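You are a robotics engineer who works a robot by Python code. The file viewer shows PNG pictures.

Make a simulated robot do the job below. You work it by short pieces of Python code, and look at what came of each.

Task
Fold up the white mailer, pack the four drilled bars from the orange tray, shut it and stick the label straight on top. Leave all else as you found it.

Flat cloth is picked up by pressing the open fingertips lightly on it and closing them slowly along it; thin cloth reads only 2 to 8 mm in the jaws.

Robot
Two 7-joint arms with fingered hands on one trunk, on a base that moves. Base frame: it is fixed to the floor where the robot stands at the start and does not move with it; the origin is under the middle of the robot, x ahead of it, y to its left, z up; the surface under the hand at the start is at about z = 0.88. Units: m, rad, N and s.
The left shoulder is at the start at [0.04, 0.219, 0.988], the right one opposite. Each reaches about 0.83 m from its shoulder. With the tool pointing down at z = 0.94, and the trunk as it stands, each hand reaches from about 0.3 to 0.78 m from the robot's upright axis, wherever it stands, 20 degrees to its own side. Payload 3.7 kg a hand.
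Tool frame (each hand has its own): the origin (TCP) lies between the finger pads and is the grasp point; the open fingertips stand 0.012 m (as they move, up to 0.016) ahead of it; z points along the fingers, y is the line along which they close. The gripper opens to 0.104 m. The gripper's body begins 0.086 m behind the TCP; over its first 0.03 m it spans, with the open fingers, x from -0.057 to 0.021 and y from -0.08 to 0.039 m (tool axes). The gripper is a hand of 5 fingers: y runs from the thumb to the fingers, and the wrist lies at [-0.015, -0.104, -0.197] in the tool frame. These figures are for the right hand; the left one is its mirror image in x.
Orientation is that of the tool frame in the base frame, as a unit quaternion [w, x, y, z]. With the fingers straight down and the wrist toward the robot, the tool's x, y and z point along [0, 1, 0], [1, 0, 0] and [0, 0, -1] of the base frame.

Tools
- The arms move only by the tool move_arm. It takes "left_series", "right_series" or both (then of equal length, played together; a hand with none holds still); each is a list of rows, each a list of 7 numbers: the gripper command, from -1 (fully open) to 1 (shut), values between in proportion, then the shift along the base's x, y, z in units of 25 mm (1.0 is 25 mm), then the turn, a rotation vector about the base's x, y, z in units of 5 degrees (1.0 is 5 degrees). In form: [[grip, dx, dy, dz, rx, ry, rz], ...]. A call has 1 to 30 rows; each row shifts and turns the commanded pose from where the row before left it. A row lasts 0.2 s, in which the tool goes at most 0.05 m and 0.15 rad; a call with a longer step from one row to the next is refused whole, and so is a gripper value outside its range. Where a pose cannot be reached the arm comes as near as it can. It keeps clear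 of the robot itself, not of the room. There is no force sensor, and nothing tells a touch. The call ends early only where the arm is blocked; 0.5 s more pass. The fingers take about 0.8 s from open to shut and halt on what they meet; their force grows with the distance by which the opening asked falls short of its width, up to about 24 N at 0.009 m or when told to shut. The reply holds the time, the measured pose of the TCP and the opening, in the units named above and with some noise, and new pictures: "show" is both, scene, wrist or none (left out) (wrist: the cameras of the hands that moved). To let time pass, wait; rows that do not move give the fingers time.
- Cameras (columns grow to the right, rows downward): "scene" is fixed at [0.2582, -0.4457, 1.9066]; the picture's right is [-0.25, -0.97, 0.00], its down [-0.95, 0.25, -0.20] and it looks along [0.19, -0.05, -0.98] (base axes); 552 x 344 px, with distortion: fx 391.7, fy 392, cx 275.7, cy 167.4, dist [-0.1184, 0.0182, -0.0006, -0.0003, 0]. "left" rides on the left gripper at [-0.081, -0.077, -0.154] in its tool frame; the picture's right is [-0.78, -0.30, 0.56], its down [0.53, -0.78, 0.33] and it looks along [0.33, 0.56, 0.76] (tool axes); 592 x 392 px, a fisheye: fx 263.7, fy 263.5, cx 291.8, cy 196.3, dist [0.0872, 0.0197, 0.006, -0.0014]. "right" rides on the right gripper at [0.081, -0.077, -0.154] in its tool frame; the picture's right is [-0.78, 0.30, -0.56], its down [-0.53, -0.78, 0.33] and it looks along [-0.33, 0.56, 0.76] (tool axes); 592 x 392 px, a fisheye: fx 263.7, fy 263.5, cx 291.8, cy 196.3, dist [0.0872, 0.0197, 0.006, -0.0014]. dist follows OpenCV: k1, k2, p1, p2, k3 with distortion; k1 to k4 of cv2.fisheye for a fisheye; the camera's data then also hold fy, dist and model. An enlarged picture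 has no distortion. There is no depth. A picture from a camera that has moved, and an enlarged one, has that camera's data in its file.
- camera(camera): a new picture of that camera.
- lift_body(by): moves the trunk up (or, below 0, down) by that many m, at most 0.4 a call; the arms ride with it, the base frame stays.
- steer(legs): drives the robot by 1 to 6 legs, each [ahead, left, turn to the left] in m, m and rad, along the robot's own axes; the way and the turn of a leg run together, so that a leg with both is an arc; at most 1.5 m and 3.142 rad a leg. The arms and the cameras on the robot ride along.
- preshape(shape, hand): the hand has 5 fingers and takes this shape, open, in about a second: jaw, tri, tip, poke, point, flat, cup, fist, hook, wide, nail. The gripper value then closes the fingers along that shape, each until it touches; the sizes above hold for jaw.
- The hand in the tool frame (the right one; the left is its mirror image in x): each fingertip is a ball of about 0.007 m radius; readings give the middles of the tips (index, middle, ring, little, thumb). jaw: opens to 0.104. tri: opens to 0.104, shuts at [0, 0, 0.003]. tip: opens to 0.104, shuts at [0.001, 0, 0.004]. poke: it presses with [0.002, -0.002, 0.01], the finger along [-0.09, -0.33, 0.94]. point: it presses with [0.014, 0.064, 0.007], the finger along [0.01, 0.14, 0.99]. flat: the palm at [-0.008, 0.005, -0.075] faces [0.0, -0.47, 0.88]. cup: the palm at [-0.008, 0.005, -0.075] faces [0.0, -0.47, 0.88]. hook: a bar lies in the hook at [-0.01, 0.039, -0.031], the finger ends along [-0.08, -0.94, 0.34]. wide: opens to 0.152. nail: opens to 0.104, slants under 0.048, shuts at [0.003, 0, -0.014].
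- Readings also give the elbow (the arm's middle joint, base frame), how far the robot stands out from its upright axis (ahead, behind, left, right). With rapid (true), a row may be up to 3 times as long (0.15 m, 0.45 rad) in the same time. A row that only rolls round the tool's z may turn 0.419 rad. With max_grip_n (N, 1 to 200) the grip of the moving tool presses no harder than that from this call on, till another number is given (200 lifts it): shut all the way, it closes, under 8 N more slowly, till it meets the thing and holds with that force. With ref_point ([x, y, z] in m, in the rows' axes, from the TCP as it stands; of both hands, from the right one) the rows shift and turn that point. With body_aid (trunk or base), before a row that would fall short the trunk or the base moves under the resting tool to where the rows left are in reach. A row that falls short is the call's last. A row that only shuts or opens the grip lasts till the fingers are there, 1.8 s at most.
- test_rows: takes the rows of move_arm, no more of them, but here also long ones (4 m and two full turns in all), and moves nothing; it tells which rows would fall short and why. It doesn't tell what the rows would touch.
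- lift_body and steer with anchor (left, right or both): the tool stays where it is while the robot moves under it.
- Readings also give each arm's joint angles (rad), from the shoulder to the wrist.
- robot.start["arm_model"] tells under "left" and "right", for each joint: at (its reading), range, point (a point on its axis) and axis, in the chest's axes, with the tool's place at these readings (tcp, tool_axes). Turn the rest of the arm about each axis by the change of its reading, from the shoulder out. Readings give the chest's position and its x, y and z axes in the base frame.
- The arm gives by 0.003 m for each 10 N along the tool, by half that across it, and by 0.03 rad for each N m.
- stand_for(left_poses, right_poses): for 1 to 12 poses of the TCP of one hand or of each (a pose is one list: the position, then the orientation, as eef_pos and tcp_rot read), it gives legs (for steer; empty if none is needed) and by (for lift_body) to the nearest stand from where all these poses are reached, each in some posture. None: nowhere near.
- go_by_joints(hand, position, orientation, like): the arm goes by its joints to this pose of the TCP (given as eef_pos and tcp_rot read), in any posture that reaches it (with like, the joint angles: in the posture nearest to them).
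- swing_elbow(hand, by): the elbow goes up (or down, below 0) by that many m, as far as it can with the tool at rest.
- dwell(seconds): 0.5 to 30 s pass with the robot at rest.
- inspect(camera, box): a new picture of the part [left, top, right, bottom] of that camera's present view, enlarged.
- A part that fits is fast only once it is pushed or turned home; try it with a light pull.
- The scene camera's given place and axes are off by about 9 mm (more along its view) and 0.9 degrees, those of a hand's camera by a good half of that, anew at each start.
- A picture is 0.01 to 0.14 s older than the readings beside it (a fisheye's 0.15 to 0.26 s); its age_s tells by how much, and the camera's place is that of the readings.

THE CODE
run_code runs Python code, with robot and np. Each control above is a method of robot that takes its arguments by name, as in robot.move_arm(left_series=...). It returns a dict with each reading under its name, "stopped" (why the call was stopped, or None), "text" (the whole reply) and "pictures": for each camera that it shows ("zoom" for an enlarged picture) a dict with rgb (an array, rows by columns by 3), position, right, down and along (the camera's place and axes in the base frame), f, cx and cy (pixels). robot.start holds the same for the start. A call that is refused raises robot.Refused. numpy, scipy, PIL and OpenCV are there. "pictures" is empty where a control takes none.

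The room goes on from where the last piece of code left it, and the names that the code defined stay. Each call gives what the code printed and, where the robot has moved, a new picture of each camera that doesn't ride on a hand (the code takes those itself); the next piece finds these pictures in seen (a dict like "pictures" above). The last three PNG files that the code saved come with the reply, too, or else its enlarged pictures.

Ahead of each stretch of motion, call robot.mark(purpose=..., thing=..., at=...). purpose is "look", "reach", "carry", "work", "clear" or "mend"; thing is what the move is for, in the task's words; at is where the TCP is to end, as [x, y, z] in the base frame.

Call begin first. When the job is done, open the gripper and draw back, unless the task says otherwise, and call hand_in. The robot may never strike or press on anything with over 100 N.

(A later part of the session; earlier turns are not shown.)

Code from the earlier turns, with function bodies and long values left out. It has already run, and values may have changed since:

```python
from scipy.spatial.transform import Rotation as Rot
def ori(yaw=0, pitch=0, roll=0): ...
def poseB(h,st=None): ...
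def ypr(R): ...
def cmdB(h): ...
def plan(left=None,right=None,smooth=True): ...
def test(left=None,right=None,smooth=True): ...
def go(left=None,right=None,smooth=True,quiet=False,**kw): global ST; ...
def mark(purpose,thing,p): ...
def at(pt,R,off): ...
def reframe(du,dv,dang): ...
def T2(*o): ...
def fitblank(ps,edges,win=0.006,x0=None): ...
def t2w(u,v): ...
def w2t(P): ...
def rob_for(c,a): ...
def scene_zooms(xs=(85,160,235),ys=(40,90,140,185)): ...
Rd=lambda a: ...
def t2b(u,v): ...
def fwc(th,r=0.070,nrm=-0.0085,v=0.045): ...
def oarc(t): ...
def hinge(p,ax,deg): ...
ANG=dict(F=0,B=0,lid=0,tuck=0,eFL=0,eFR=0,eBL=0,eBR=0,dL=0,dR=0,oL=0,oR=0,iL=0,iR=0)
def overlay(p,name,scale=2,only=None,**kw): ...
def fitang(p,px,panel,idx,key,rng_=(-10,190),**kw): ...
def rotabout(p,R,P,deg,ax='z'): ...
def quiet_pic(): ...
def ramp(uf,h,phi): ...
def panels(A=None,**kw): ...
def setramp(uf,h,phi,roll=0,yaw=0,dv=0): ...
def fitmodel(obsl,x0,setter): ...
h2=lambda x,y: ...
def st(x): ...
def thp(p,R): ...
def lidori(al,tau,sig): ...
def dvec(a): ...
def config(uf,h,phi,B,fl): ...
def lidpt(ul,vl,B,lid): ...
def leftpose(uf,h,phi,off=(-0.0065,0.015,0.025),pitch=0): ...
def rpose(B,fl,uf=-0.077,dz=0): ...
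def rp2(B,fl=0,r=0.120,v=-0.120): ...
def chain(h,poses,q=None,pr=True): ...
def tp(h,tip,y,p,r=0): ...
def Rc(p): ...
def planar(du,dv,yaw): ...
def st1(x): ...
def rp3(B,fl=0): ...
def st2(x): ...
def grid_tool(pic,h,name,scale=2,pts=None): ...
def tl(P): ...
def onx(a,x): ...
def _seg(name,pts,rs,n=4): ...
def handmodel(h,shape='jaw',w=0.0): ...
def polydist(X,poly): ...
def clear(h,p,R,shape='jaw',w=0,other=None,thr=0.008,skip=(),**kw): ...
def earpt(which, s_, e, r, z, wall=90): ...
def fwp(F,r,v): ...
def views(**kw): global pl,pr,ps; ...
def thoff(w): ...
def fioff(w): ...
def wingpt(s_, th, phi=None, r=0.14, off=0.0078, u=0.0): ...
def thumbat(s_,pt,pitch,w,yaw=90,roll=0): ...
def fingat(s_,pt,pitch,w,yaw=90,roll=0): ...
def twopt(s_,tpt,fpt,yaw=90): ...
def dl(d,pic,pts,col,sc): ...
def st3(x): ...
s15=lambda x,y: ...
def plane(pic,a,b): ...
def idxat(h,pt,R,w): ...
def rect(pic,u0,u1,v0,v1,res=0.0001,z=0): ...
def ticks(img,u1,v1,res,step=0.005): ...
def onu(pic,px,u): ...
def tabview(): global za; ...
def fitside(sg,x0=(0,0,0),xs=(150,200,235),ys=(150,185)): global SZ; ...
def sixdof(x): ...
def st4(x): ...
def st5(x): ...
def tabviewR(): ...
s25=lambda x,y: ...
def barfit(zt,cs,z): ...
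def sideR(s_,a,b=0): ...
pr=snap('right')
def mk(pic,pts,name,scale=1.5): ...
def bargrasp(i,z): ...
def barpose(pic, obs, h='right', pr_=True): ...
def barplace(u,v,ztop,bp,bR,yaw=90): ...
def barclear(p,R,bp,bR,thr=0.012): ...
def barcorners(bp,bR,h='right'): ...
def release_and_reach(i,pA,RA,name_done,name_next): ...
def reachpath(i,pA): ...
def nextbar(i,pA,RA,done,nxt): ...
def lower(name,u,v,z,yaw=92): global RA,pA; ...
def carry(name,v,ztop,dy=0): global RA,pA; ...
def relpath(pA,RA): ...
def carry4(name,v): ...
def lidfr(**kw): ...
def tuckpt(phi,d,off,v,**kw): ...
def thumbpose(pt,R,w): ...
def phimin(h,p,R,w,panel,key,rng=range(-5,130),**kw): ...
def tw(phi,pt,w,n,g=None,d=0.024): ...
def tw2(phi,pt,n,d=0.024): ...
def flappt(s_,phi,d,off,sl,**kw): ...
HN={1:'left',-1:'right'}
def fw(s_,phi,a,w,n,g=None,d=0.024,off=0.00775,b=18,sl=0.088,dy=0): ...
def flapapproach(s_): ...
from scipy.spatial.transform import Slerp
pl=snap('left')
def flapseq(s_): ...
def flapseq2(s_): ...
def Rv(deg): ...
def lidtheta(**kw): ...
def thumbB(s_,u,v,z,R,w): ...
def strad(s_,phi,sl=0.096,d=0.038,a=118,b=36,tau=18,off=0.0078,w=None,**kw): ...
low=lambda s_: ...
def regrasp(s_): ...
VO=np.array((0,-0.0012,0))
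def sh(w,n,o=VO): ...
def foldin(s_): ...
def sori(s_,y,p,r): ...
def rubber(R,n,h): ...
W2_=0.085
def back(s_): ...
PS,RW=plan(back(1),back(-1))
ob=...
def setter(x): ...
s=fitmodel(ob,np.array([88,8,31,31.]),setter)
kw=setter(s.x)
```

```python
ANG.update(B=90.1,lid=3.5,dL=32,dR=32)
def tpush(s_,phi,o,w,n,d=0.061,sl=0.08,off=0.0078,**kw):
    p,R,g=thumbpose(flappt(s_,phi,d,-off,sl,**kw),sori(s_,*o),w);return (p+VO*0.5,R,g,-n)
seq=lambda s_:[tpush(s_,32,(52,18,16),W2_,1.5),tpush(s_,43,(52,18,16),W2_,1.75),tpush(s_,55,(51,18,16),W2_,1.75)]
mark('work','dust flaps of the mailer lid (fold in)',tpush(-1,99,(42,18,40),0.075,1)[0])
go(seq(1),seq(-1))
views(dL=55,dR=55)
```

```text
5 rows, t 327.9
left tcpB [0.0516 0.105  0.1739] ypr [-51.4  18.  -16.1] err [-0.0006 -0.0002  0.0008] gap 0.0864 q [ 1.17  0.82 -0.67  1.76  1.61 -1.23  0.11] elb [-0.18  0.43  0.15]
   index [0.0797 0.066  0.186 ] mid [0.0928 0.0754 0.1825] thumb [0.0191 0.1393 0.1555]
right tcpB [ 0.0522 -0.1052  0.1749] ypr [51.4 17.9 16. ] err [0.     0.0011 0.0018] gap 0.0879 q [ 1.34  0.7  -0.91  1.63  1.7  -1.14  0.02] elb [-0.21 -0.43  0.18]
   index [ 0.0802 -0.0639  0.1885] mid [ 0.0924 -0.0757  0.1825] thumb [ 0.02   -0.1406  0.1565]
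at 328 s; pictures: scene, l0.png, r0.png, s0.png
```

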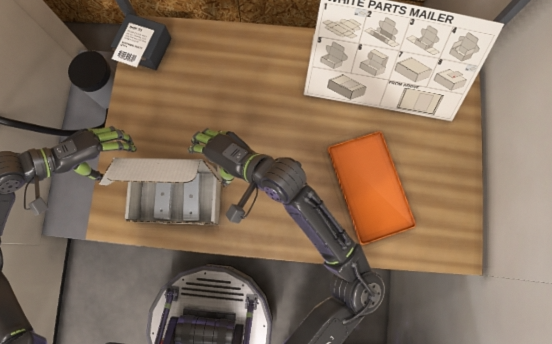

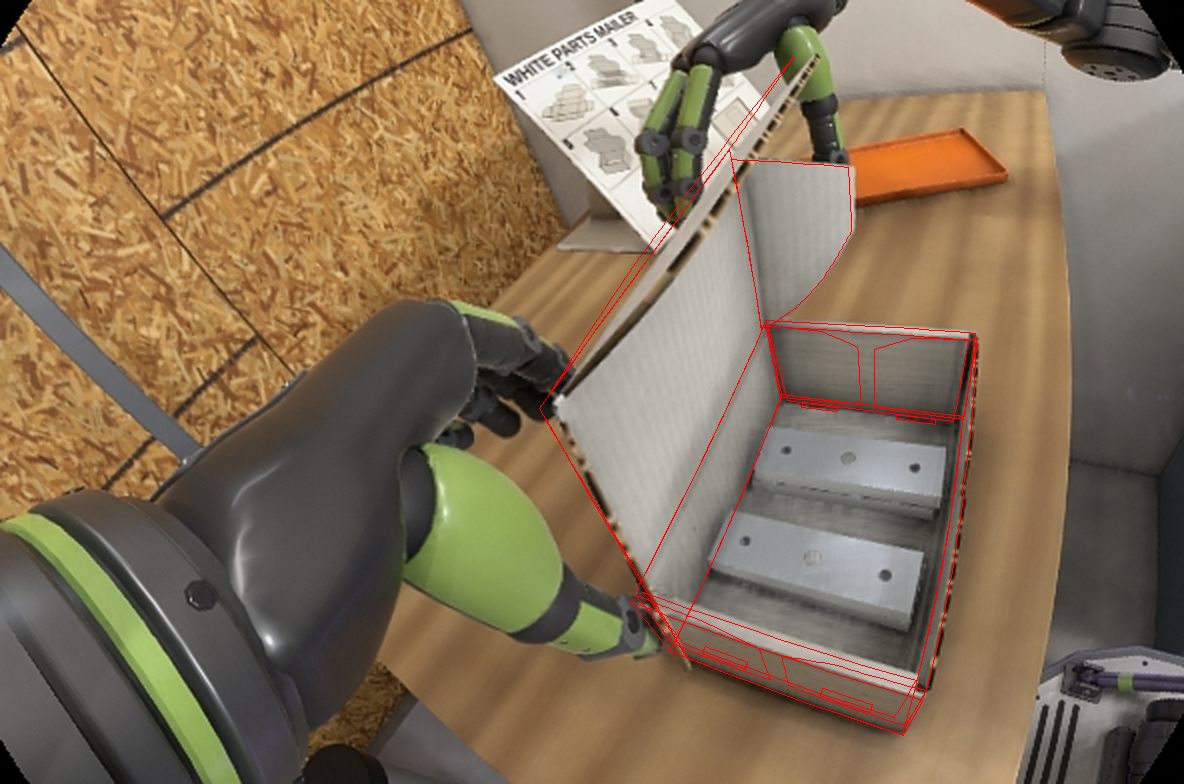

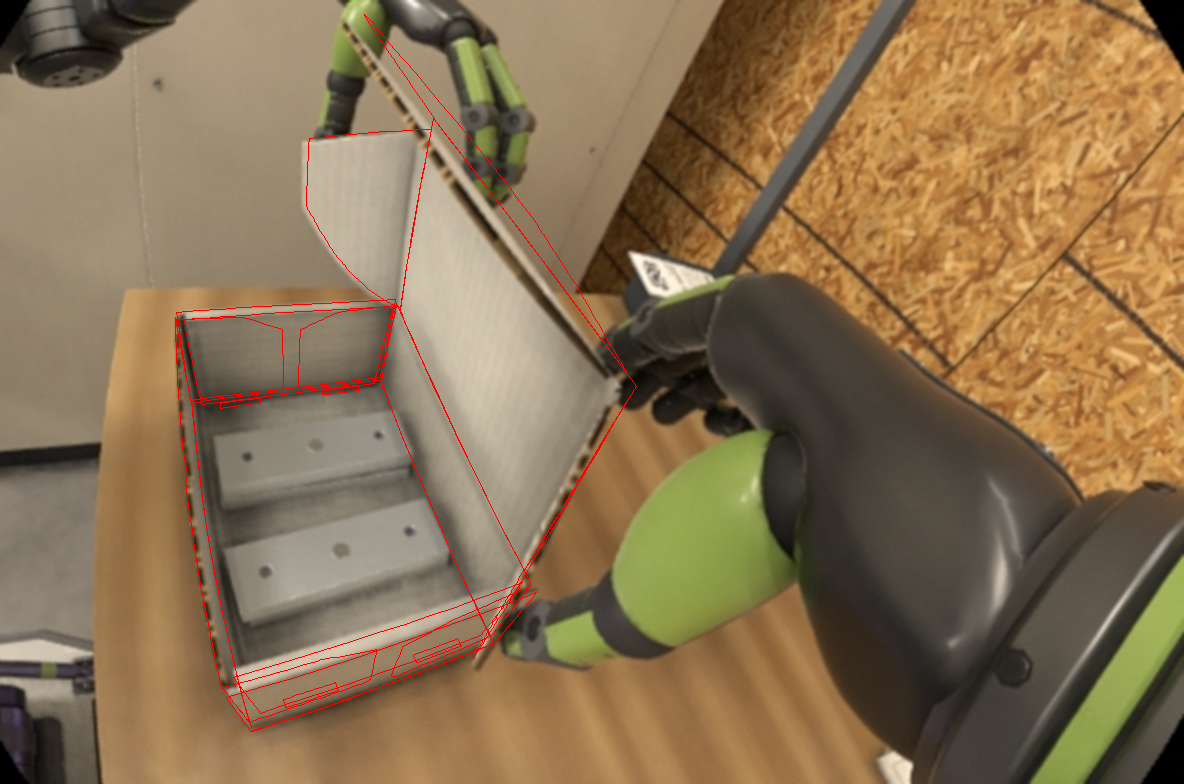

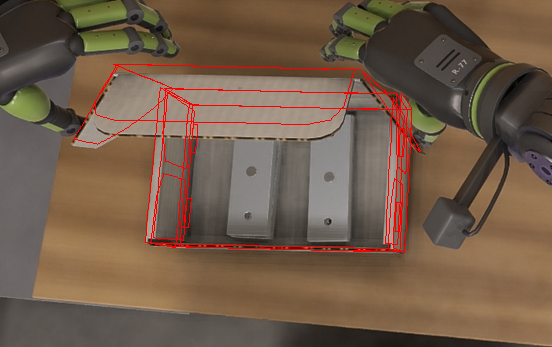

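```python
KW=dict(B=90.1,lid=4.5)
plan_=[(66,(50,18,18),W2_),(78,(47,18,24),W2_),(89,(45,18,31),W2_),(98,(43,18,37),W2_)]
for phi,o,w in plan_:
    a=tpush(-1,phi,o,w,1,**KW);print(phi,a[0],clear('right',a[0],a[1],'jaw',w,thr=0.014,dR=phi,**KW))
seq=lambda s_:[tpush(s_,phi,o,w,1.75,**KW) for phi,o,w in plan_]
go(seq(1),seq(-1))
views(dL=98,dR=98,**KW)
```

```text
66 [ 0.0449 -0.0979  0.1714] index/lid:5(z217) index/tuck:5(z217) thumb/dR:1(z154)
78 [ 0.0423 -0.0893  0.1703] index/lid:6(z183) index/tuck:7(z215) thumb/dR:1(z153)
89 [ 0.0419 -0.0806  0.1691] index/lid:8(z182) index/tuck:11(z217) thumb/dR:1(z153)
98 [ 0.0433 -0.0735  0.1679] index/lid:11(z181) index/tuck:13(z221) thumb/dR:1(z153)
7 rows, t 329.8
left tcpB [0.0427 0.0725 0.1688] ypr [-43.3  18.4 -37. ] err [-0.0006  0.0002  0.0009] gap 0.0823 q [ 1.06  0.81 -0.64  1.79  1.64 -1.1   0.42] elb [-0.19  0.43  0.13]
   index [0.0792 0.0414 0.1812] mid [0.0892 0.0509 0.1722] thumb [0.0007 0.096  0.1534]
right tcpB [ 0.0414 -0.0719  0.169 ] ypr [42.9 17.8 36.9] err [-0.0019  0.0016  0.0011] gap 0.0869 q [ 1.25  0.69 -0.89  1.66  1.74 -1.03  0.33] elb [-0.21 -0.42  0.16]
   index [ 0.0786 -0.0388  0.183 ] mid [ 0.0867 -0.05    0.1714] thumb [-0.0017 -0.0963  0.1549]
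at 330 s; pictures: scene, l0.png, r0.png, s0.png
```

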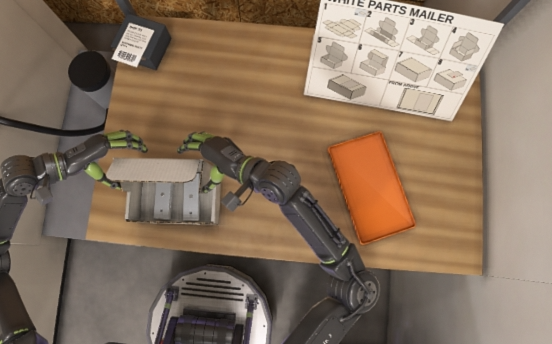

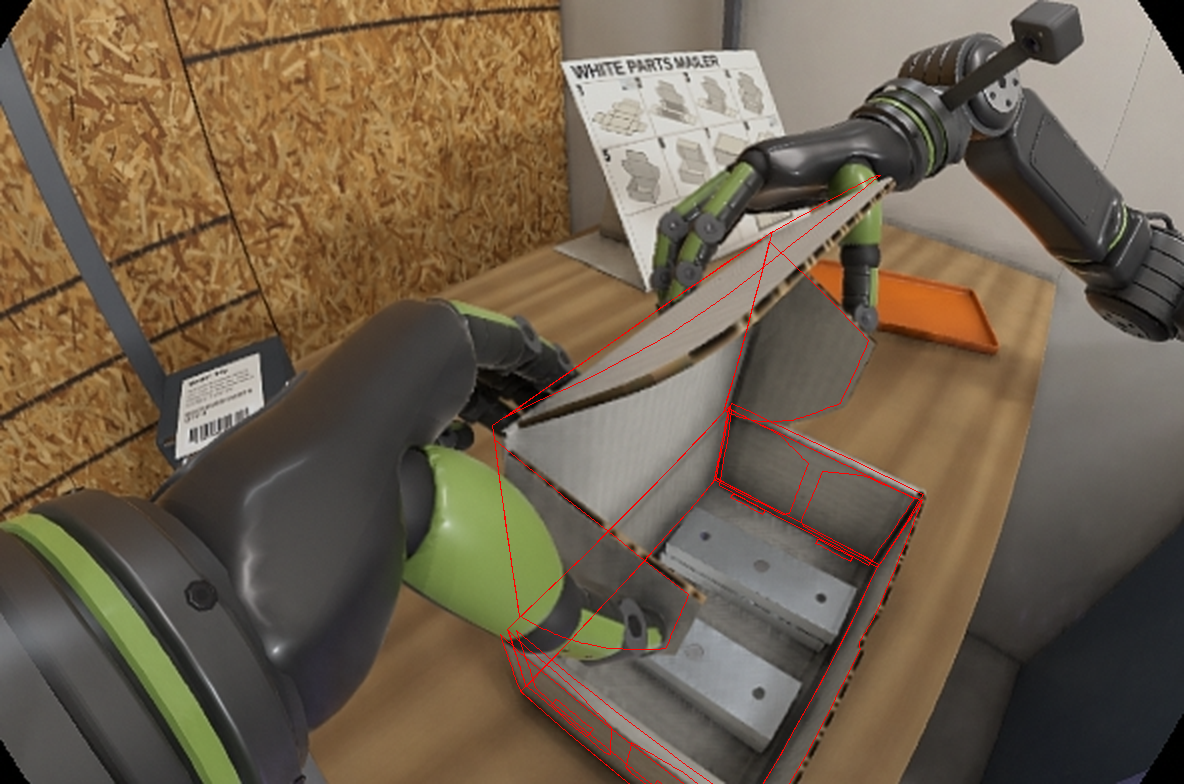

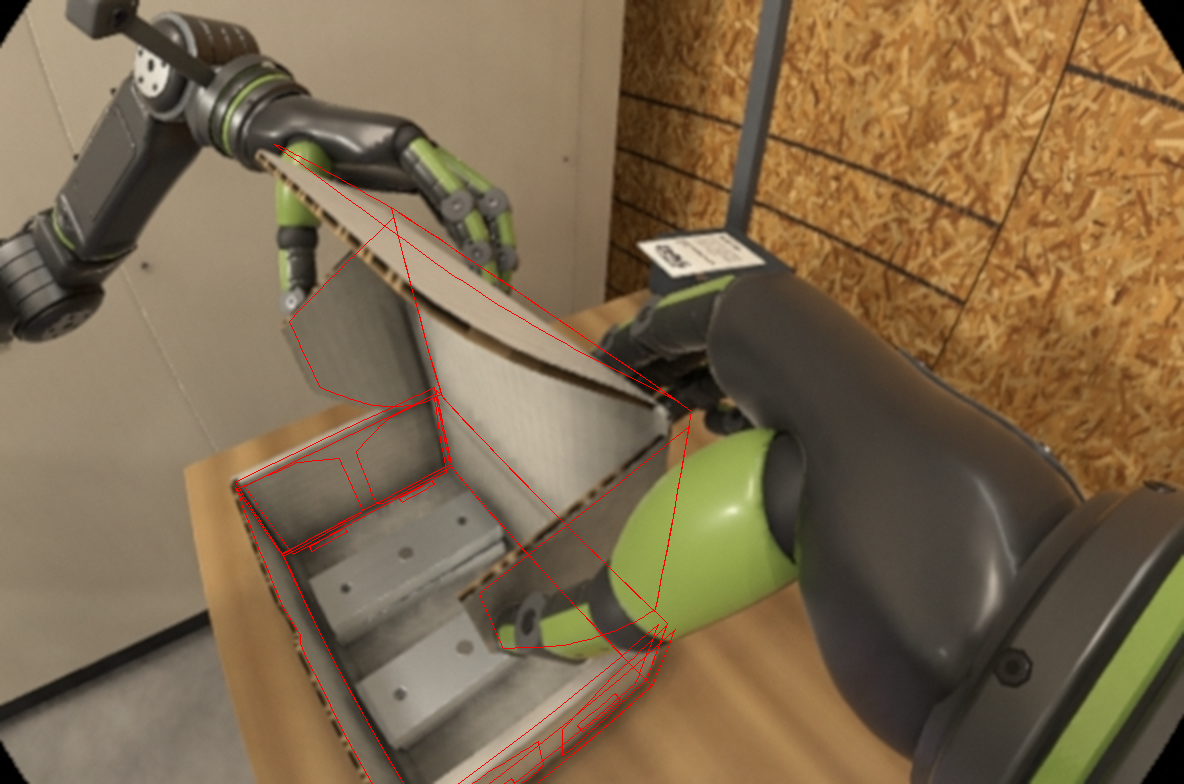

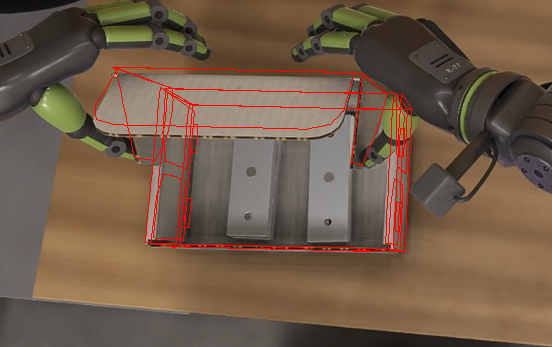

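```python
ANG.update(B=90.1,lid=6.5,dL=98,dR=98)
H,E,sv,nv=lidfr()
HB={}
for s_ in (1,-1):
    p,R,g=cmdB(HN[s_]);T=p+R@np.array((0,-0.0075-W2_/2,0.003));HB[s_]=(T,R)
W3=0.067
def lidstep(s_,dth,n,w=W3,ds=0):
    T,R=HB[s_];Q=Rv(dth);p,R2,g=thumbpose(H+Q@(T-ds*sv-H),Q@R,w);return (p,R2,g,-n)
seq=lambda s_:[lidstep(s_,0,2),lidstep(s_,6,1.5,ds=0.001),lidstep(s_,14,1.75,ds=0.002),lidstep(s_,22,1.75,ds=0.002)]
for dth in (0,22,38):
    a=lidstep(-1,dth,1,ds=0.002);print(dth,ypr(a[1]).round(0),clear('right',a[0],a[1],'jaw',W3,thr=0.016,lid=6.5+dth))
r=test(seq(1)+[lidstep(1,38,3)],seq(-1)+[lidstep(-1,38,3)])
mark('work','lid of the mailer (lower it, dust flaps inside)',lidstep(-1,38,1)[0])
go(seq(1),seq(-1))
views(lid=28.5)
```

```text
0 [43. 18. 37.] index/lid:-1(z174) middle/lid:7(z164) index/tuck:7(z216) index/dR:13(z223) thumb/dR:1(z151)
22 [51. 35. 21.] index/lid:-1(z166) middle/lid:7(z160) index/tuck:7(z206) index/dR:13(z212) thumb/dR:1(z120)
38 [54. 45.  8.] index/lid:-1(z152) middle/lid:7(z149) index/tuck:7(z187) thumb/eFR:14(z94) index/dR:13(z192) thumb/dR:1(z94) thumb/oR:12(z97) thumb/iR:9(z94)
10 rows: every row is in reach
left fingertips at the last pose, as now bent (base frame): [[0.465, -0.199, 1.041], [0.482, -0.194, 1.04], [0.496, -0.185, 1.04], [0.507, -0.168, 1.046], [0.438, -0.134, 0.972]]
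right fingertips at the last pose, as now bent (base frame): [[0.44, -0.285, 1.043], [0.451, -0.299, 1.04], [0.459, -0.313, 1.041], [0.46, -0.333, 1.049], [0.381, -0.326, 0.972]]
7 rows, t 332.4
left tcpB [0.0066 0.0767 0.1454] ypr [-51.7  35.1 -20.4] err [ 0.     -0.0002  0.0003] gap 0.064 q [ 0.79  0.97 -0.56  2.11  1.46 -0.76  0.28] elb [-0.25  0.47  0.11]
   index [0.0287 0.0499 0.1662] mid [0.0411 0.0607 0.1601] thumb [-0.018   0.095   0.1219]
right tcpB [ 0.0048 -0.0757  0.1474] ypr [51.5 35.  21. ] err [-0.0018  0.0024  0.0023] gap 0.0578 q [ 1.02  0.86 -0.83  2.    1.53 -0.71  0.21] elb [-0.26 -0.46  0.13]
   index [ 0.0257 -0.05    0.1666] mid [ 0.0336 -0.0647  0.1564] thumb [-0.0203 -0.0947  0.124 ]
at 332 s; pictures: scene, l0.png, r0.png, s0.png
```

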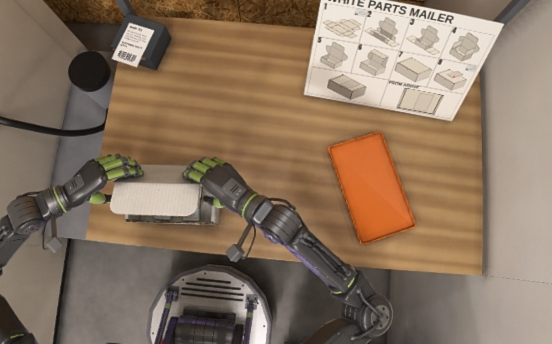

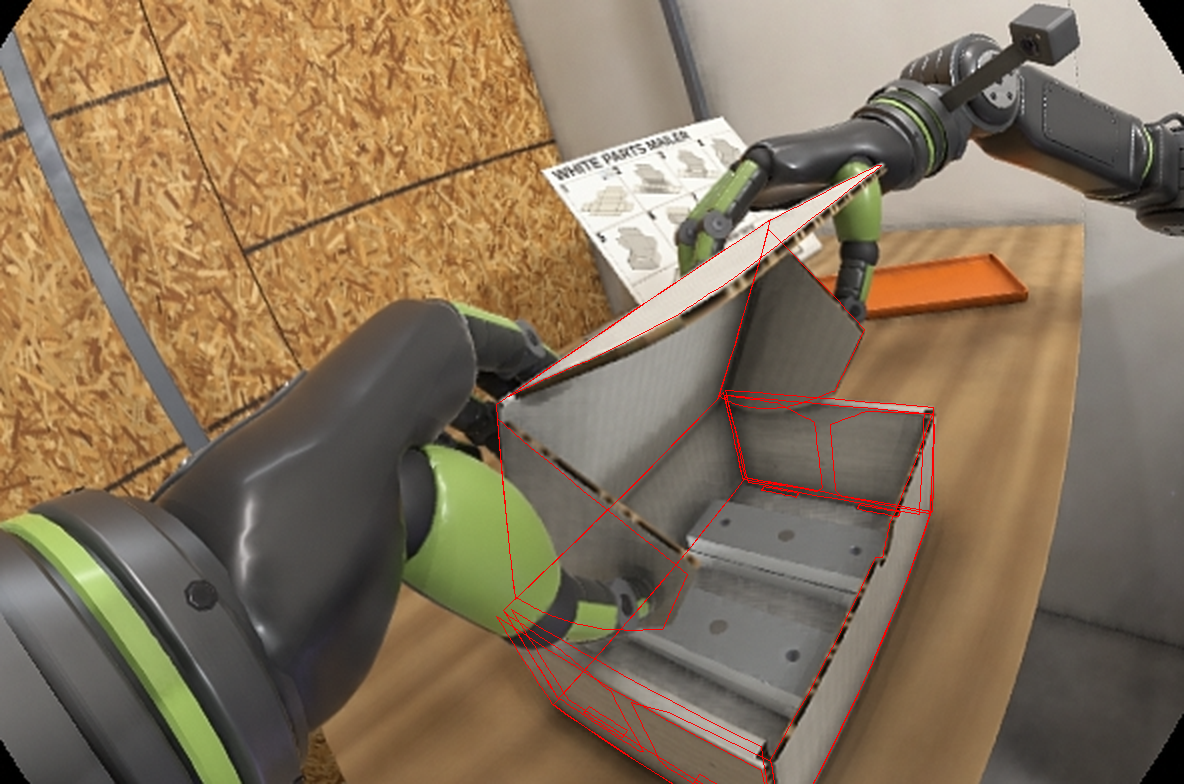

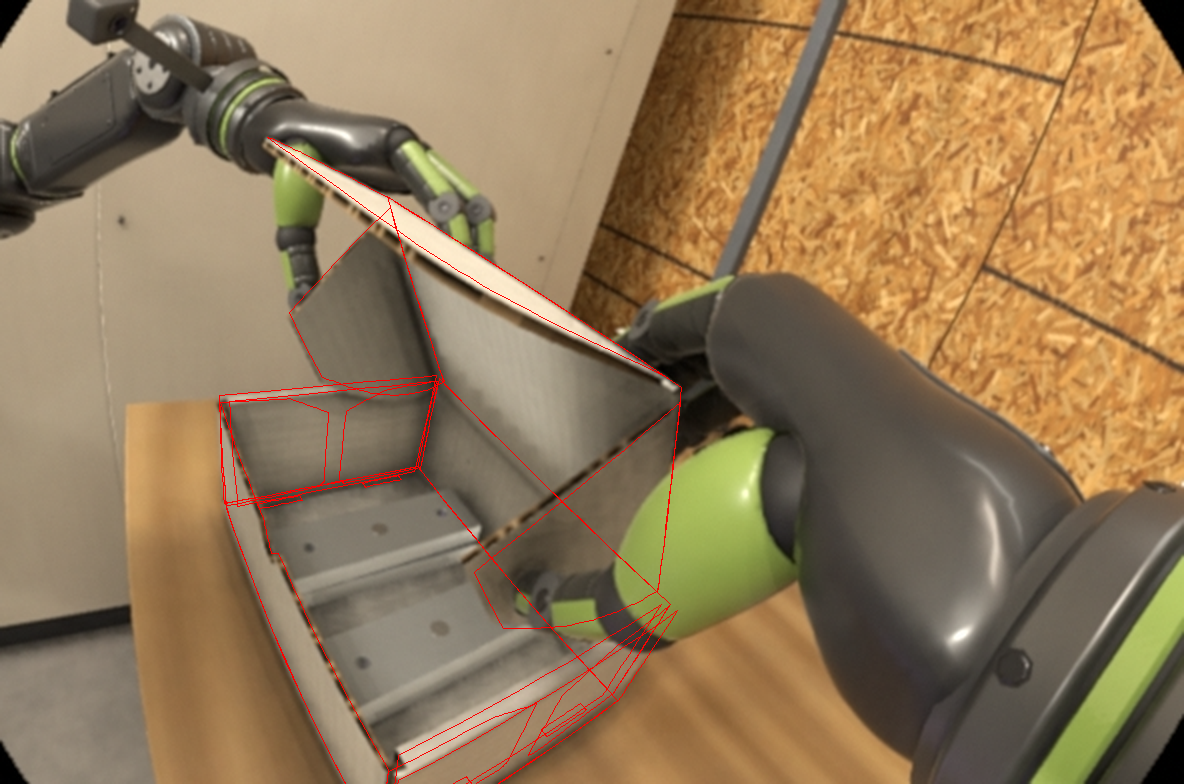

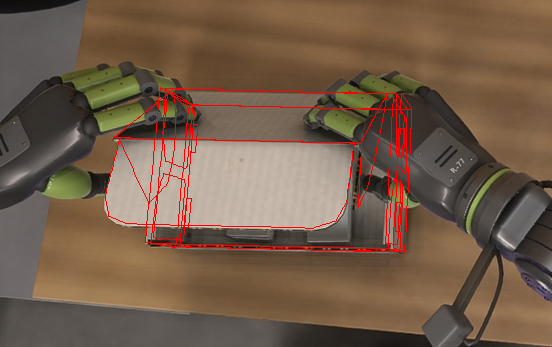

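```python
seq=lambda s_:[lidstep(s_,30,1.5,ds=0.002),lidstep(s_,38,1.5,ds=0.001)]
go(seq(1),seq(-1))
ANG['lid']=44.5
views()
def rubberF(R,n):
    ax=0.91*R[:,2]-0.41*R[:,1];bk=0.41*R[:,2]+0.91*R[:,1];return np.round([n@ax,n@bk,abs(n@R[:,0]),1e3*(0.0085*(n@ax)+0.005*(n@bk)+0.004*abs(n@R[:,0]))],2)
Lp=poseB('left')
for o in [(60,50,0),(70,50,-10),(50,55,0),(75,45,-20)]:
  print(o)
  for phi,l,d in ((44,44.5,0.06),(65,44.5,0.06),(85,44.5,0.06),(108,44.5,0.06),(107,62,0.046)):
    R=ori(*o);w=0.06;T=tuckpt(phi,d,-0.0078,-0.04,lid=l);n=(tuckpt(phi,d,0,-0.04,lid=l)-T)/0.0078
    p,R,g=idxat('right',T,R,w);print('  ',phi,l,T,rubberF(R,n),clear('right',p,R,'jaw',w,thr=0.008,tuck=phi,lid=l,dR=88,other=('left',)+Lp+('jaw',0.065)))
```

```text
3 rows, t 333.5
left tcpB [-0.0094  0.0758  0.128 ] ypr [-54.1  45.1  -7.8] err [ 0.0007 -0.0011  0.0021] gap 0.064 q [ 0.57  1.04 -0.52  2.25  1.27 -0.48  0.15] elb [-0.29  0.48  0.09]
   index [0.0062 0.0491 0.1541] mid [0.0198 0.06   0.1516] thumb [-0.0265  0.094   0.0986]
right tcpB [-0.0108 -0.0755  0.1285] ypr [53.8 44.9  7.7] err [-0.0008  0.0026  0.0026] gap 0.0596 q [ 0.85  0.93 -0.81  2.14  1.35 -0.47  0.08] elb [-0.3  -0.48  0.1 ]
   index [ 0.004  -0.0497  0.1527] mid [ 0.0148 -0.0636  0.1461] thumb [-0.0292 -0.0948  0.098 ]
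(60, 50, 0)
   44 44.5 [-0.0845 -0.04    0.1832] [ 0.89 -0.44  0.02  5.46] index/tuck:0(z183) middle/tuck:0(z183) ring/tuck:4(z187) | other middle-index 113
   65 44.5 [-0.0839 -0.04    0.1611] [ 0.92 -0.26  0.29  7.69] index/tuck:0(z161) middle/tuck:-5(z161) ring/tuck:-6(z164) little/tuck:-1(z173) | other middle-index 110
   85 44.5 [-0.0759 -0.04    0.1417] [ 0.83 -0.05  0.55  9.03] index/tuck:0(z142) middle/tuck:-6(z142) ring/tuck:-8(z152) little/tuck:-8(z159) | other middle-index 106
   108 44.5 [-0.0593 -0.04    0.1242] [0.61 0.2  0.77 9.23] thumb/F:0(z67) index/tuck:0(z124) middle/tuck:-8(z132) ring/tuck:-8(z145) little/tuck:-5(z152) little/dR:-4(z154) | other middle-index 100
   107 62 [-0.0654 -0.04    0.0975] [0.38 0.36 0.85 8.45] thumb/F:7(z41) ring/lid:2(z131) little/lid:-3(z130) index/tuck:0(z98) middle/tuck:-8(z109) ring/tuck:-9(z128) little/tuck:3(z130) ring/dR:2(z131) little/dR:-9(z128) | other middle-index 113
(70, 50, -10)
   44 44.5 [-0.0845 -0.04    0.1832] [ 0.88 -0.43  0.2   6.08] index/tuck:0(z183) middle/tuck:3(z186) | other middle-index 111
   65 44.5 [-0.0839 -0.04    0.1611] [ 0.93 -0.32  0.15  6.9 ] index/tuck:0(z161) middle/tuck:-2(z164) ring/tuck:-1(z170) little/tuck:6(z181) | other ring-index 107
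   85 44.5 [-0.0759 -0.04    0.1417] [ 0.87 -0.18  0.46  8.33] thumb/F:3(z87) little/lid:8(z170) index/tuck:0(z142) middle/tuck:-8(z145) ring/tuck:-8(z154) little/tuck:-6(z162) | other ring-index 102
   108 44.5 [-0.0593 -0.04    0.1242] [0.67 0.01 0.74 8.72] thumb/F:-6(z77) little/lid:1(z165) index/tuck:0(z124) middle/tuck:-7(z135) ring/tuck:-8(z150) little/tuck:-9(z163) thumb/eFR:-7(z77) little/dR:-1(z165) thumb/oR:-7(z77) thumb/iR:-8(z74) | other middle-index 97
   107 62 [-0.0654 -0.04    0.0975] [0.46 0.15 0.88 8.15] thumb/F:-8(z45) ring/lid:-4(z137) little/lid:-9(z134) index/tuck:0(z98) middle/tuck:-8(z112) ring/tuck:-9(z133) little/tuck:2(z138) thumb/eFR:-5(z48) ring/dR:3(z140) little/dR:-5(z138) thumb/oR:-4(z50) thumb/iR:-1(z48) | other ring-index 107
(50, 55, 0)
   44 44.5 [-0.0845 -0.04    0.1832] [ 0.85 -0.52  0.02  4.68] index/tuck:0(z183) middle/tuck:0(z183) ring/tuck:4(z186) | other index-index 116
   65 44.5 [-0.0839 -0.04    0.1611] [ 0.92 -0.3   0.26  7.35] index/tuck:0(z161) middle/tuck:-4(z161) ring/tuck:-5(z164) little/tuck:1(z172) | other middle-index 113
   85 44.5 [-0.0759 -0.04    0.1417] [ 0.87 -0.04  0.49  9.14] index/tuck:0(z142) middle/tuck:-7(z142) ring/tuck:-7(z148) little/tuck:-7(z155) | other index-index 108
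   108 44.5 [-0.0593 -0.04    0.1242] [0.69 0.25 0.68 9.82] thumb/F:4(z63) index/tuck:0(z124) middle/tuck:-8(z128) ring/tuck:-8(z141) little/tuck:-7(z145) little/dR:-0(z145) | other index-index 101
   107 62 [-0.0654 -0.04    0.0975] [0.48 0.44 0.75 9.35] little/lid:7(z122) index/tuck:0(z98) middle/tuck:-8(z105) ring/tuck:-8(z119) little/tuck:-2(z122) little/dR:-6(z122) | other index-index 114
(75, 45, -20)
   44 44.5 [-0.0845 -0.04    0.1832] [ 0.87 -0.34  0.36  7.15] index/tuck:0(z183) middle/tuck:6(z189) | other ring-index 110
   65 44.5 [-0.0839 -0.04    0.1611] [ 0.96 -0.27  0.02  6.88] index/tuck:0(z161) middle/tuck:0(z167) ring/tuck:4(z176) | other ring-index 105
   85 44.5 [-0.0759 -0.04    0.1417] [ 0.93 -0.18  0.32  8.29] little/lid:7(z171) index/tuck:0(z142) middle/tuck:-5(z147) ring/tuck:-7(z156) little/tuck:-1(z171) | other ring-index 99
   108 44.5 [-0.0593 -0.04    0.1242] [ 0.76 -0.04  0.65  8.83] thumb/F:8(z83) little/lid:-2(z170) index/tuck:0(z124) middle/tuck:-8(z134) ring/tuck:-8(z150) little/tuck:-8(z168) thumb/eFR:-3(z80) thumb/oR:-4(z83) thumb/iR:-6(z80) | other ring-index 93
   107 62 [-0.0654 -0.04    0.0975] [0.56 0.06 0.83 8.35] thumb/F:1(z56) ring/lid:-6(z140) little/lid:-8(z132) index/tuck:0(z98) middle/tuck:-7(z111) ring/tuck:-9(z137) little/tuck:1(z149) thumb/eFR:-6(z53) little/dR:3(z151) thumb/dR:5(z53) thumb/oR:-7(z56) thumb/iR:-8(z53) | other ring-index 102
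at 334 s; pictures: scene, l0.png, r0.png, s0.png
```

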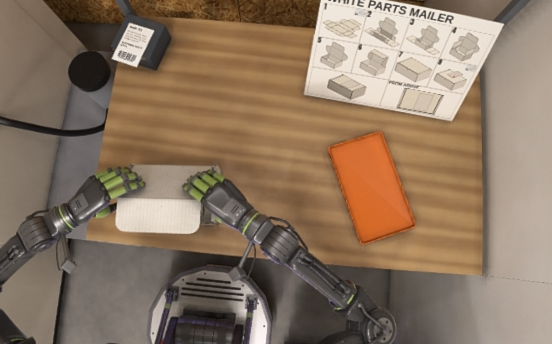

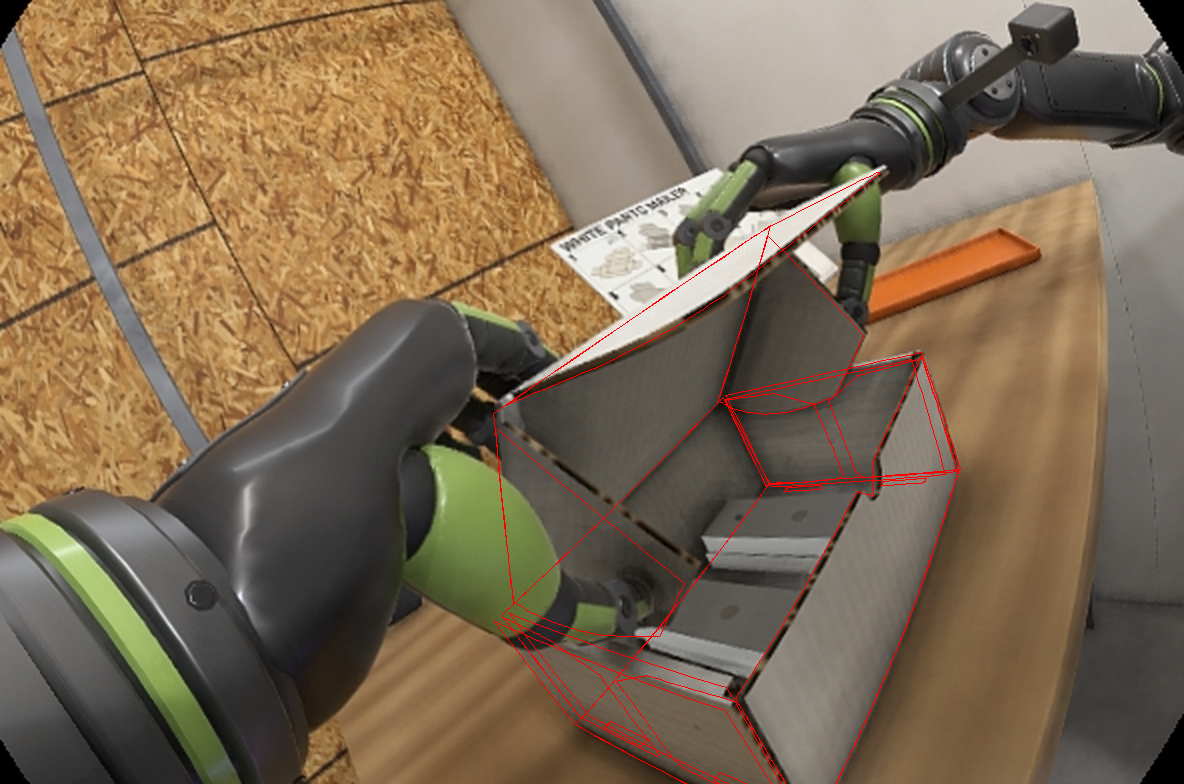

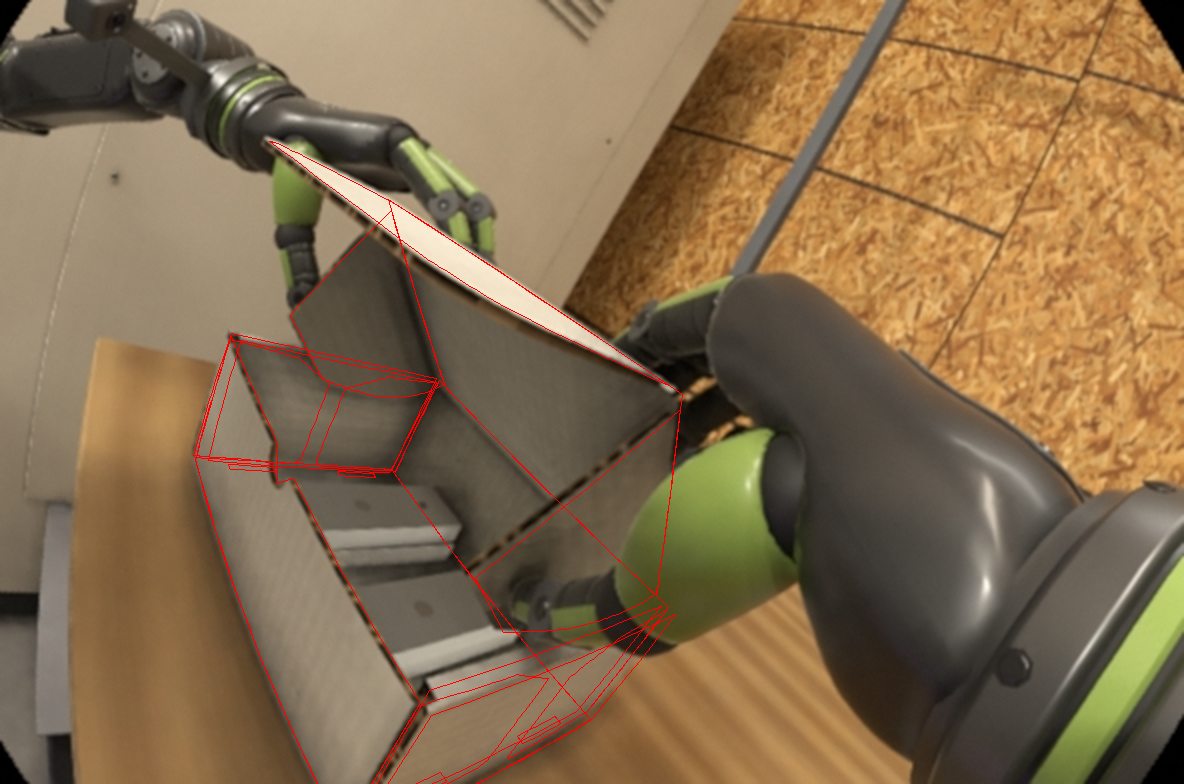

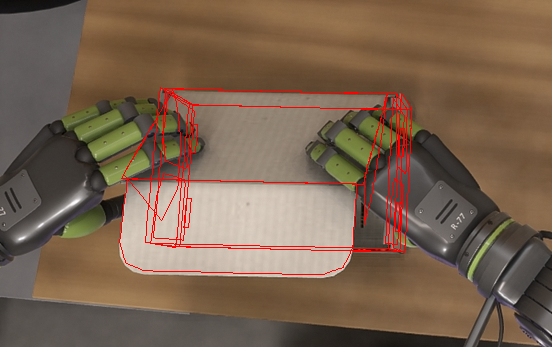

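```python
ANG.update(lid=45,tuck=43,dR=88,dL=98)
VK=-0.045;W4=0.07
def kp(phi,o,n,d=0.062,off=0.0082,w=W4,**kw):
    p,R,g=thumbpose(tuckpt(phi,d,-off,VK,**kw),ori(*o),w);return (p+[0.0008,0,-0.0015],R,g,-n)
st=[(43,(25,2,0),0.063,45),(58,(25,6,0),0.063,45),(73,(25,12,0),0.062,45),(88,(25,20,0),0.06,45),(100,(25,27,0),0.058,45),(109,(25,33,0),0.056,45),(109,(25,41,0),0.055,53),(108,(25,48,0),0.054,61)]
for phi,o,d,l in st:
    a=kp(phi,o,1,d,lid=l);n=(tuckpt(phi,d,0,VK,lid=l)-tuckpt(phi,d,-1,VK,lid=l));print(phi,l,a[0],rubber(a[1],n,'right'),clear('right',a[0]-[0.0008,0,-0.0015],a[1],'jaw',W4,thr=0.02,tuck=phi,lid=l,other=('left',)+Lp+('jaw',0.065)))
a0=kp(43,(25,2,0),2,0.063,off=0.016)
Rt=[thumbB(-1,-0.031,0.112,0.104,ori(53,43,8),0.067)+(-1.5,),thumbB(-1,-0.04,0.125,0.14,ori(47,33,6),0.07)+(-2,),thumbB(-1,-0.06,0.115,0.19,ori(38,19,3),0.07)+(-2.5,),thumbB(-1,-0.082,0.075,0.205,ori(29,7,1),0.07)+(-2,),a0]
PS,RW=plan(None,Rt)
for b in PS['right']: print(b[0],ypr(b[1]).round(0),clear('right',b[0],b[1],'jaw',0.104*(1-b[2])/2,thr=0.012))
q=chain('right',[w[:2] for w in Rt]+[kp(phi,o,1,d,lid=l)[:2] for phi,o,d,l in st])
```

```text
43 45 [-0.049  -0.0271  0.1864] [0.9  0.43 0.01 9.89] index/lid:9(z185) middle/lid:14(z185) index/tuck:9(z185) middle/tuck:14(z185) thumb/tuck:0(z183) | other index-index 50
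58 45 [-0.05   -0.0273  0.1727] [0.96 0.27 0.1  9.89] index/lid:1(z175) middle/lid:6(z175) ring/lid:14(z179) index/tuck:3(z175) middle/tuck:10(z175) ring/tuck:18(z179) thumb/tuck:1(z167) | other index-index 47
73 45 [-0.0462 -0.0277  0.1614] [0.97 0.13 0.2  9.73] index/lid:-2(z168) middle/lid:3(z168) ring/lid:11(z172) index/tuck:6(z172) middle/tuck:13(z172) thumb/tuck:1(z151) | other index-index 45
88 45 [-0.0389 -0.0286  0.1539] [0.96 0.02 0.29 9.41] index/lid:2(z166) middle/lid:7(z166) ring/lid:14(z170) index/tuck:11(z175) middle/tuck:18(z180) thumb/tuck:1(z138) | other index-index 44
100 45 [-0.0316 -0.0296  0.1507] [ 0.94 -0.06  0.35  9.05] index/lid:7(z168) middle/lid:12(z168) ring/lid:19(z172) index/tuck:15(z181) thumb/tuck:1(z130) | other index-index 45
109 45 [-0.0258 -0.0306  0.1505] [ 0.92 -0.11  0.38  8.75] index/lid:13(z171) middle/lid:18(z171) index/tuck:19(z184) thumb/tuck:1(z126) | other index-index 47
109 53 [-0.0344 -0.0323  0.1378] [ 0.91 -0.12  0.4   8.71] index/lid:15(z164) middle/lid:19(z164) thumb/tuck:1(z109) | other index-index 50
108 61 [-0.0417 -0.0339  0.1239] [ 0.9  -0.13  0.41  8.66] thumb/F:6(z91) index/lid:17(z154) thumb/tuck:1(z91) | other index-index 55
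[-0.0104 -0.0884  0.1302] [53. 44.  8.] index/lid:3(z156) middle/lid:11(z153) thumb/dR:1(z100)
[-0.0114 -0.0956  0.1395] [51. 40.  8.] index/lid:9(z164) thumb/dR:10(z110)
[-0.0135 -0.101   0.1568] [48. 35.  7.] 
[-0.0167 -0.1014  0.1745] [45. 30.  6.] 
[-0.022  -0.0977  0.1941] [42. 25.  4.] 
[-0.0286 -0.0915  0.2067] [38. 19.  3.] 
[-0.0379 -0.0754  0.2112] [33. 13.  2.] 
[-0.0454 -0.0549  0.2132] [29.  7.  1.] 
[-0.0478 -0.0399  0.2076] [27.  4.  1.] 
[-0.0488 -0.0271  0.1941] [25.  2.  0.] thumb/tuck:7(z190)
[-0.011 -0.092  0.134] [ 0.87  0.99 -0.8   2.14  1.44 -0.49  0.04] e 0.0000 m 0.38 wr [-0.12 -0.28  0.2 ] elb [-0.31 -0.48  0.12] cam [-0.17 -0.18  0.2 ]
[-0.015 -0.102  0.166] [ 1.08  0.97 -0.81  2.18  1.31 -0.8   0.33] e 0.0000 m 0.34 wr [-0.13 -0.26  0.27] elb [-0.28 -0.48  0.15] cam [-0.17 -0.16  0.26]
[-0.029 -0.092  0.207] [ 1.41  0.79 -0.87  2.15  1.29 -1.28  0.61] e 0.0000 m 0.36 wr [-0.14 -0.21  0.36] elb [-0.22 -0.45  0.2 ] cam [-0.17 -0.11  0.33]
[-0.045 -0.055  0.213] [ 1.61  0.55 -0.99  2.06  1.29 -1.6   0.87] e 0.0000 m 0.41 wr [-0.15 -0.13  0.4 ] elb [-0.17 -0.39  0.25] cam [-0.17 -0.03  0.36]
[-0.049 -0.027  0.194] [ 1.64  0.43 -1.07  2.01  1.26 -1.67  0.99] e 0.0000 m 0.33 wr [-0.14 -0.09  0.39] elb [-0.15 -0.35  0.26] cam [-0.16  0.01  0.35]
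[-0.049 -0.027  0.186] [ 1.63  0.43 -1.08  2.02  1.24 -1.67  1.  ] e 0.0001 m 0.34 wr [-0.14 -0.09  0.38] elb [-0.16 -0.35  0.25] cam [-0.16  0.01  0.34]
[-0.05  -0.027  0.173] [ 1.59  0.47 -1.1   2.11  1.15 -1.62  1.04] e 0.0000 m 0.39 wr [-0.16 -0.09  0.36] elb [-0.16 -0.36  0.24] cam [-0.17  0.01  0.32]
[-0.046 -0.028  0.161] [ 1.54  0.51 -1.12  2.2   1.02 -1.56  1.07] e 0.0000 m 0.31 wr [-0.17 -0.1   0.33] elb [-0.17 -0.38  0.23] cam [-0.18  0.    0.3 ]
[-0.039 -0.029  0.154] [ 1.47  0.57 -1.15  2.29  0.83 -1.48  1.11] e 0.0000 m 0.22 wr [-0.18 -0.11  0.3 ] elb [-0.18 -0.39  0.21] cam [-0.19 -0.01  0.27]
[-0.032 -0.03   0.151] [ 1.41  0.61 -1.18  2.35  0.65 -1.41  1.15] e 0.0000 m 0.16 wr [-0.19 -0.12  0.28] elb [-0.18 -0.4   0.19] cam [-0.19 -0.01  0.25]
[-0.026 -0.031  0.15 ] [ 1.35  0.64 -1.2   2.39  0.49 -1.35  1.17] e 0.0000 m 0.12 wr [-0.2  -0.13  0.26] elb [-0.19 -0.41  0.18] cam [-0.19 -0.02  0.24]
[-0.034 -0.032  0.138] [ 1.25  0.69 -1.28  2.46  0.2  -1.29  1.25] e 0.0031 m 0.05 wr [-0.22 -0.13  0.22] elb [-0.21 -0.42  0.15] cam [-0.21 -0.03  0.2 ]
[-0.042 -0.034  0.124] [ 1.19  0.72 -1.42  2.46 -0.11 -1.21  1.38] e 0.0136 m 0.05 wr [-0.23 -0.14  0.18] elb [-0.22 -0.43  0.14] cam [-0.23 -0.03  0.17]
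at 334 s; pictures: none, as the robot has not moved
```

```python
W4=0.085
def kp(phi,o,n,d=0.062,off=0.0085,w=W4,**kw):
    p,R,g=thumbpose(tuckpt(phi,d,-off,VK,**kw),ori(*o),w);return (p+[0.0008,0,-0.0015],R,g,-n)
a0=kp(43,(25,2,0),2,0.063,off=0.016)
Rt=[thumbB(-1,-0.031,0.113,0.105,ori(53,43,8),0.067)+(-1.5,),thumbB(-1,-0.04,0.126,0.14,ori(47,33,6),0.075)+(-2,),thumbB(-1,-0.06,0.115,0.19,ori(38,19,3),W4)+(-2.5,),thumbB(-1,-0.082,0.075,0.205,ori(29,7,1),W4)+(-2,),a0]
st=[(43,(25,2,0),0.063,45),(58,(25,6,0),0.063,45),(73,(25,12,0),0.062,45),(88,(25,18,0),0.06,45),(100,(25,22,0),0.058,45),(109,(25,24,0),0.056,45),(109,(25,24,0),0.055,53),(108,(25,22,0),0.054,61)]
for phi,o,d,l in st:
    a=kp(phi,o,1,d,lid=l);print(phi,l,clear('right',a[0]-[0.0008,0,-0.0015],a[1],'jaw',W4,thr=0.012,tuck=phi,lid=l,other=('left',)+Lp+('jaw',0.065)))
r=test(None,Rt+[kp(phi,o,2,d,lid=l) for phi,o,d,l in st])
mark('reach','tuck flap of the mailer lid',a0[0]);go(None,Rt)
views()
```

```text
43 45 thumb/tuck:1(z184) | other index-index 42
58 45 index/lid:12(z176) thumb/tuck:1(z167) | other index-index 39
73 45 index/lid:10(z171) thumb/tuck:1(z151) | other index-index 37
88 45 thumb/tuck:1(z138) | other index-index 37
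100 45 thumb/tuck:1(z130) | other index-index 38
109 45 thumb/tuck:1(z126) | other index-index 40
109 53 thumb/tuck:1(z109) | other index-index 37
108 61 thumb/F:6(z92) index/lid:9(z128) thumb/tuck:1(z92) | other index-index 36
26 rows: every row is in reach
right fingertips at the last pose, as now bent (base frame): [[0.447, -0.245, 1.005], [0.445, -0.262, 1.002], [0.443, -0.28, 1.005], [0.443, -0.295, 1.017], [0.377, -0.263, 0.976]]
10 rows, t 336.1
right tcpB [-0.0421 -0.0228  0.1961] ypr [25.   1.9 -0.1] err [-0.0001  0.0011  0.0017] gap 0.0867 q [ 1.67  0.41 -1.1   1.98  1.26 -1.66  0.99] elb [-0.15 -0.35  0.27]
   index [-0.0005  0.0032  0.1939] mid [ 0.0089 -0.0109  0.1942] thumb [-0.0879 -0.0454  0.1915]
at 336 s; pictures: scene, l0.png, r0.png, s0.png
```

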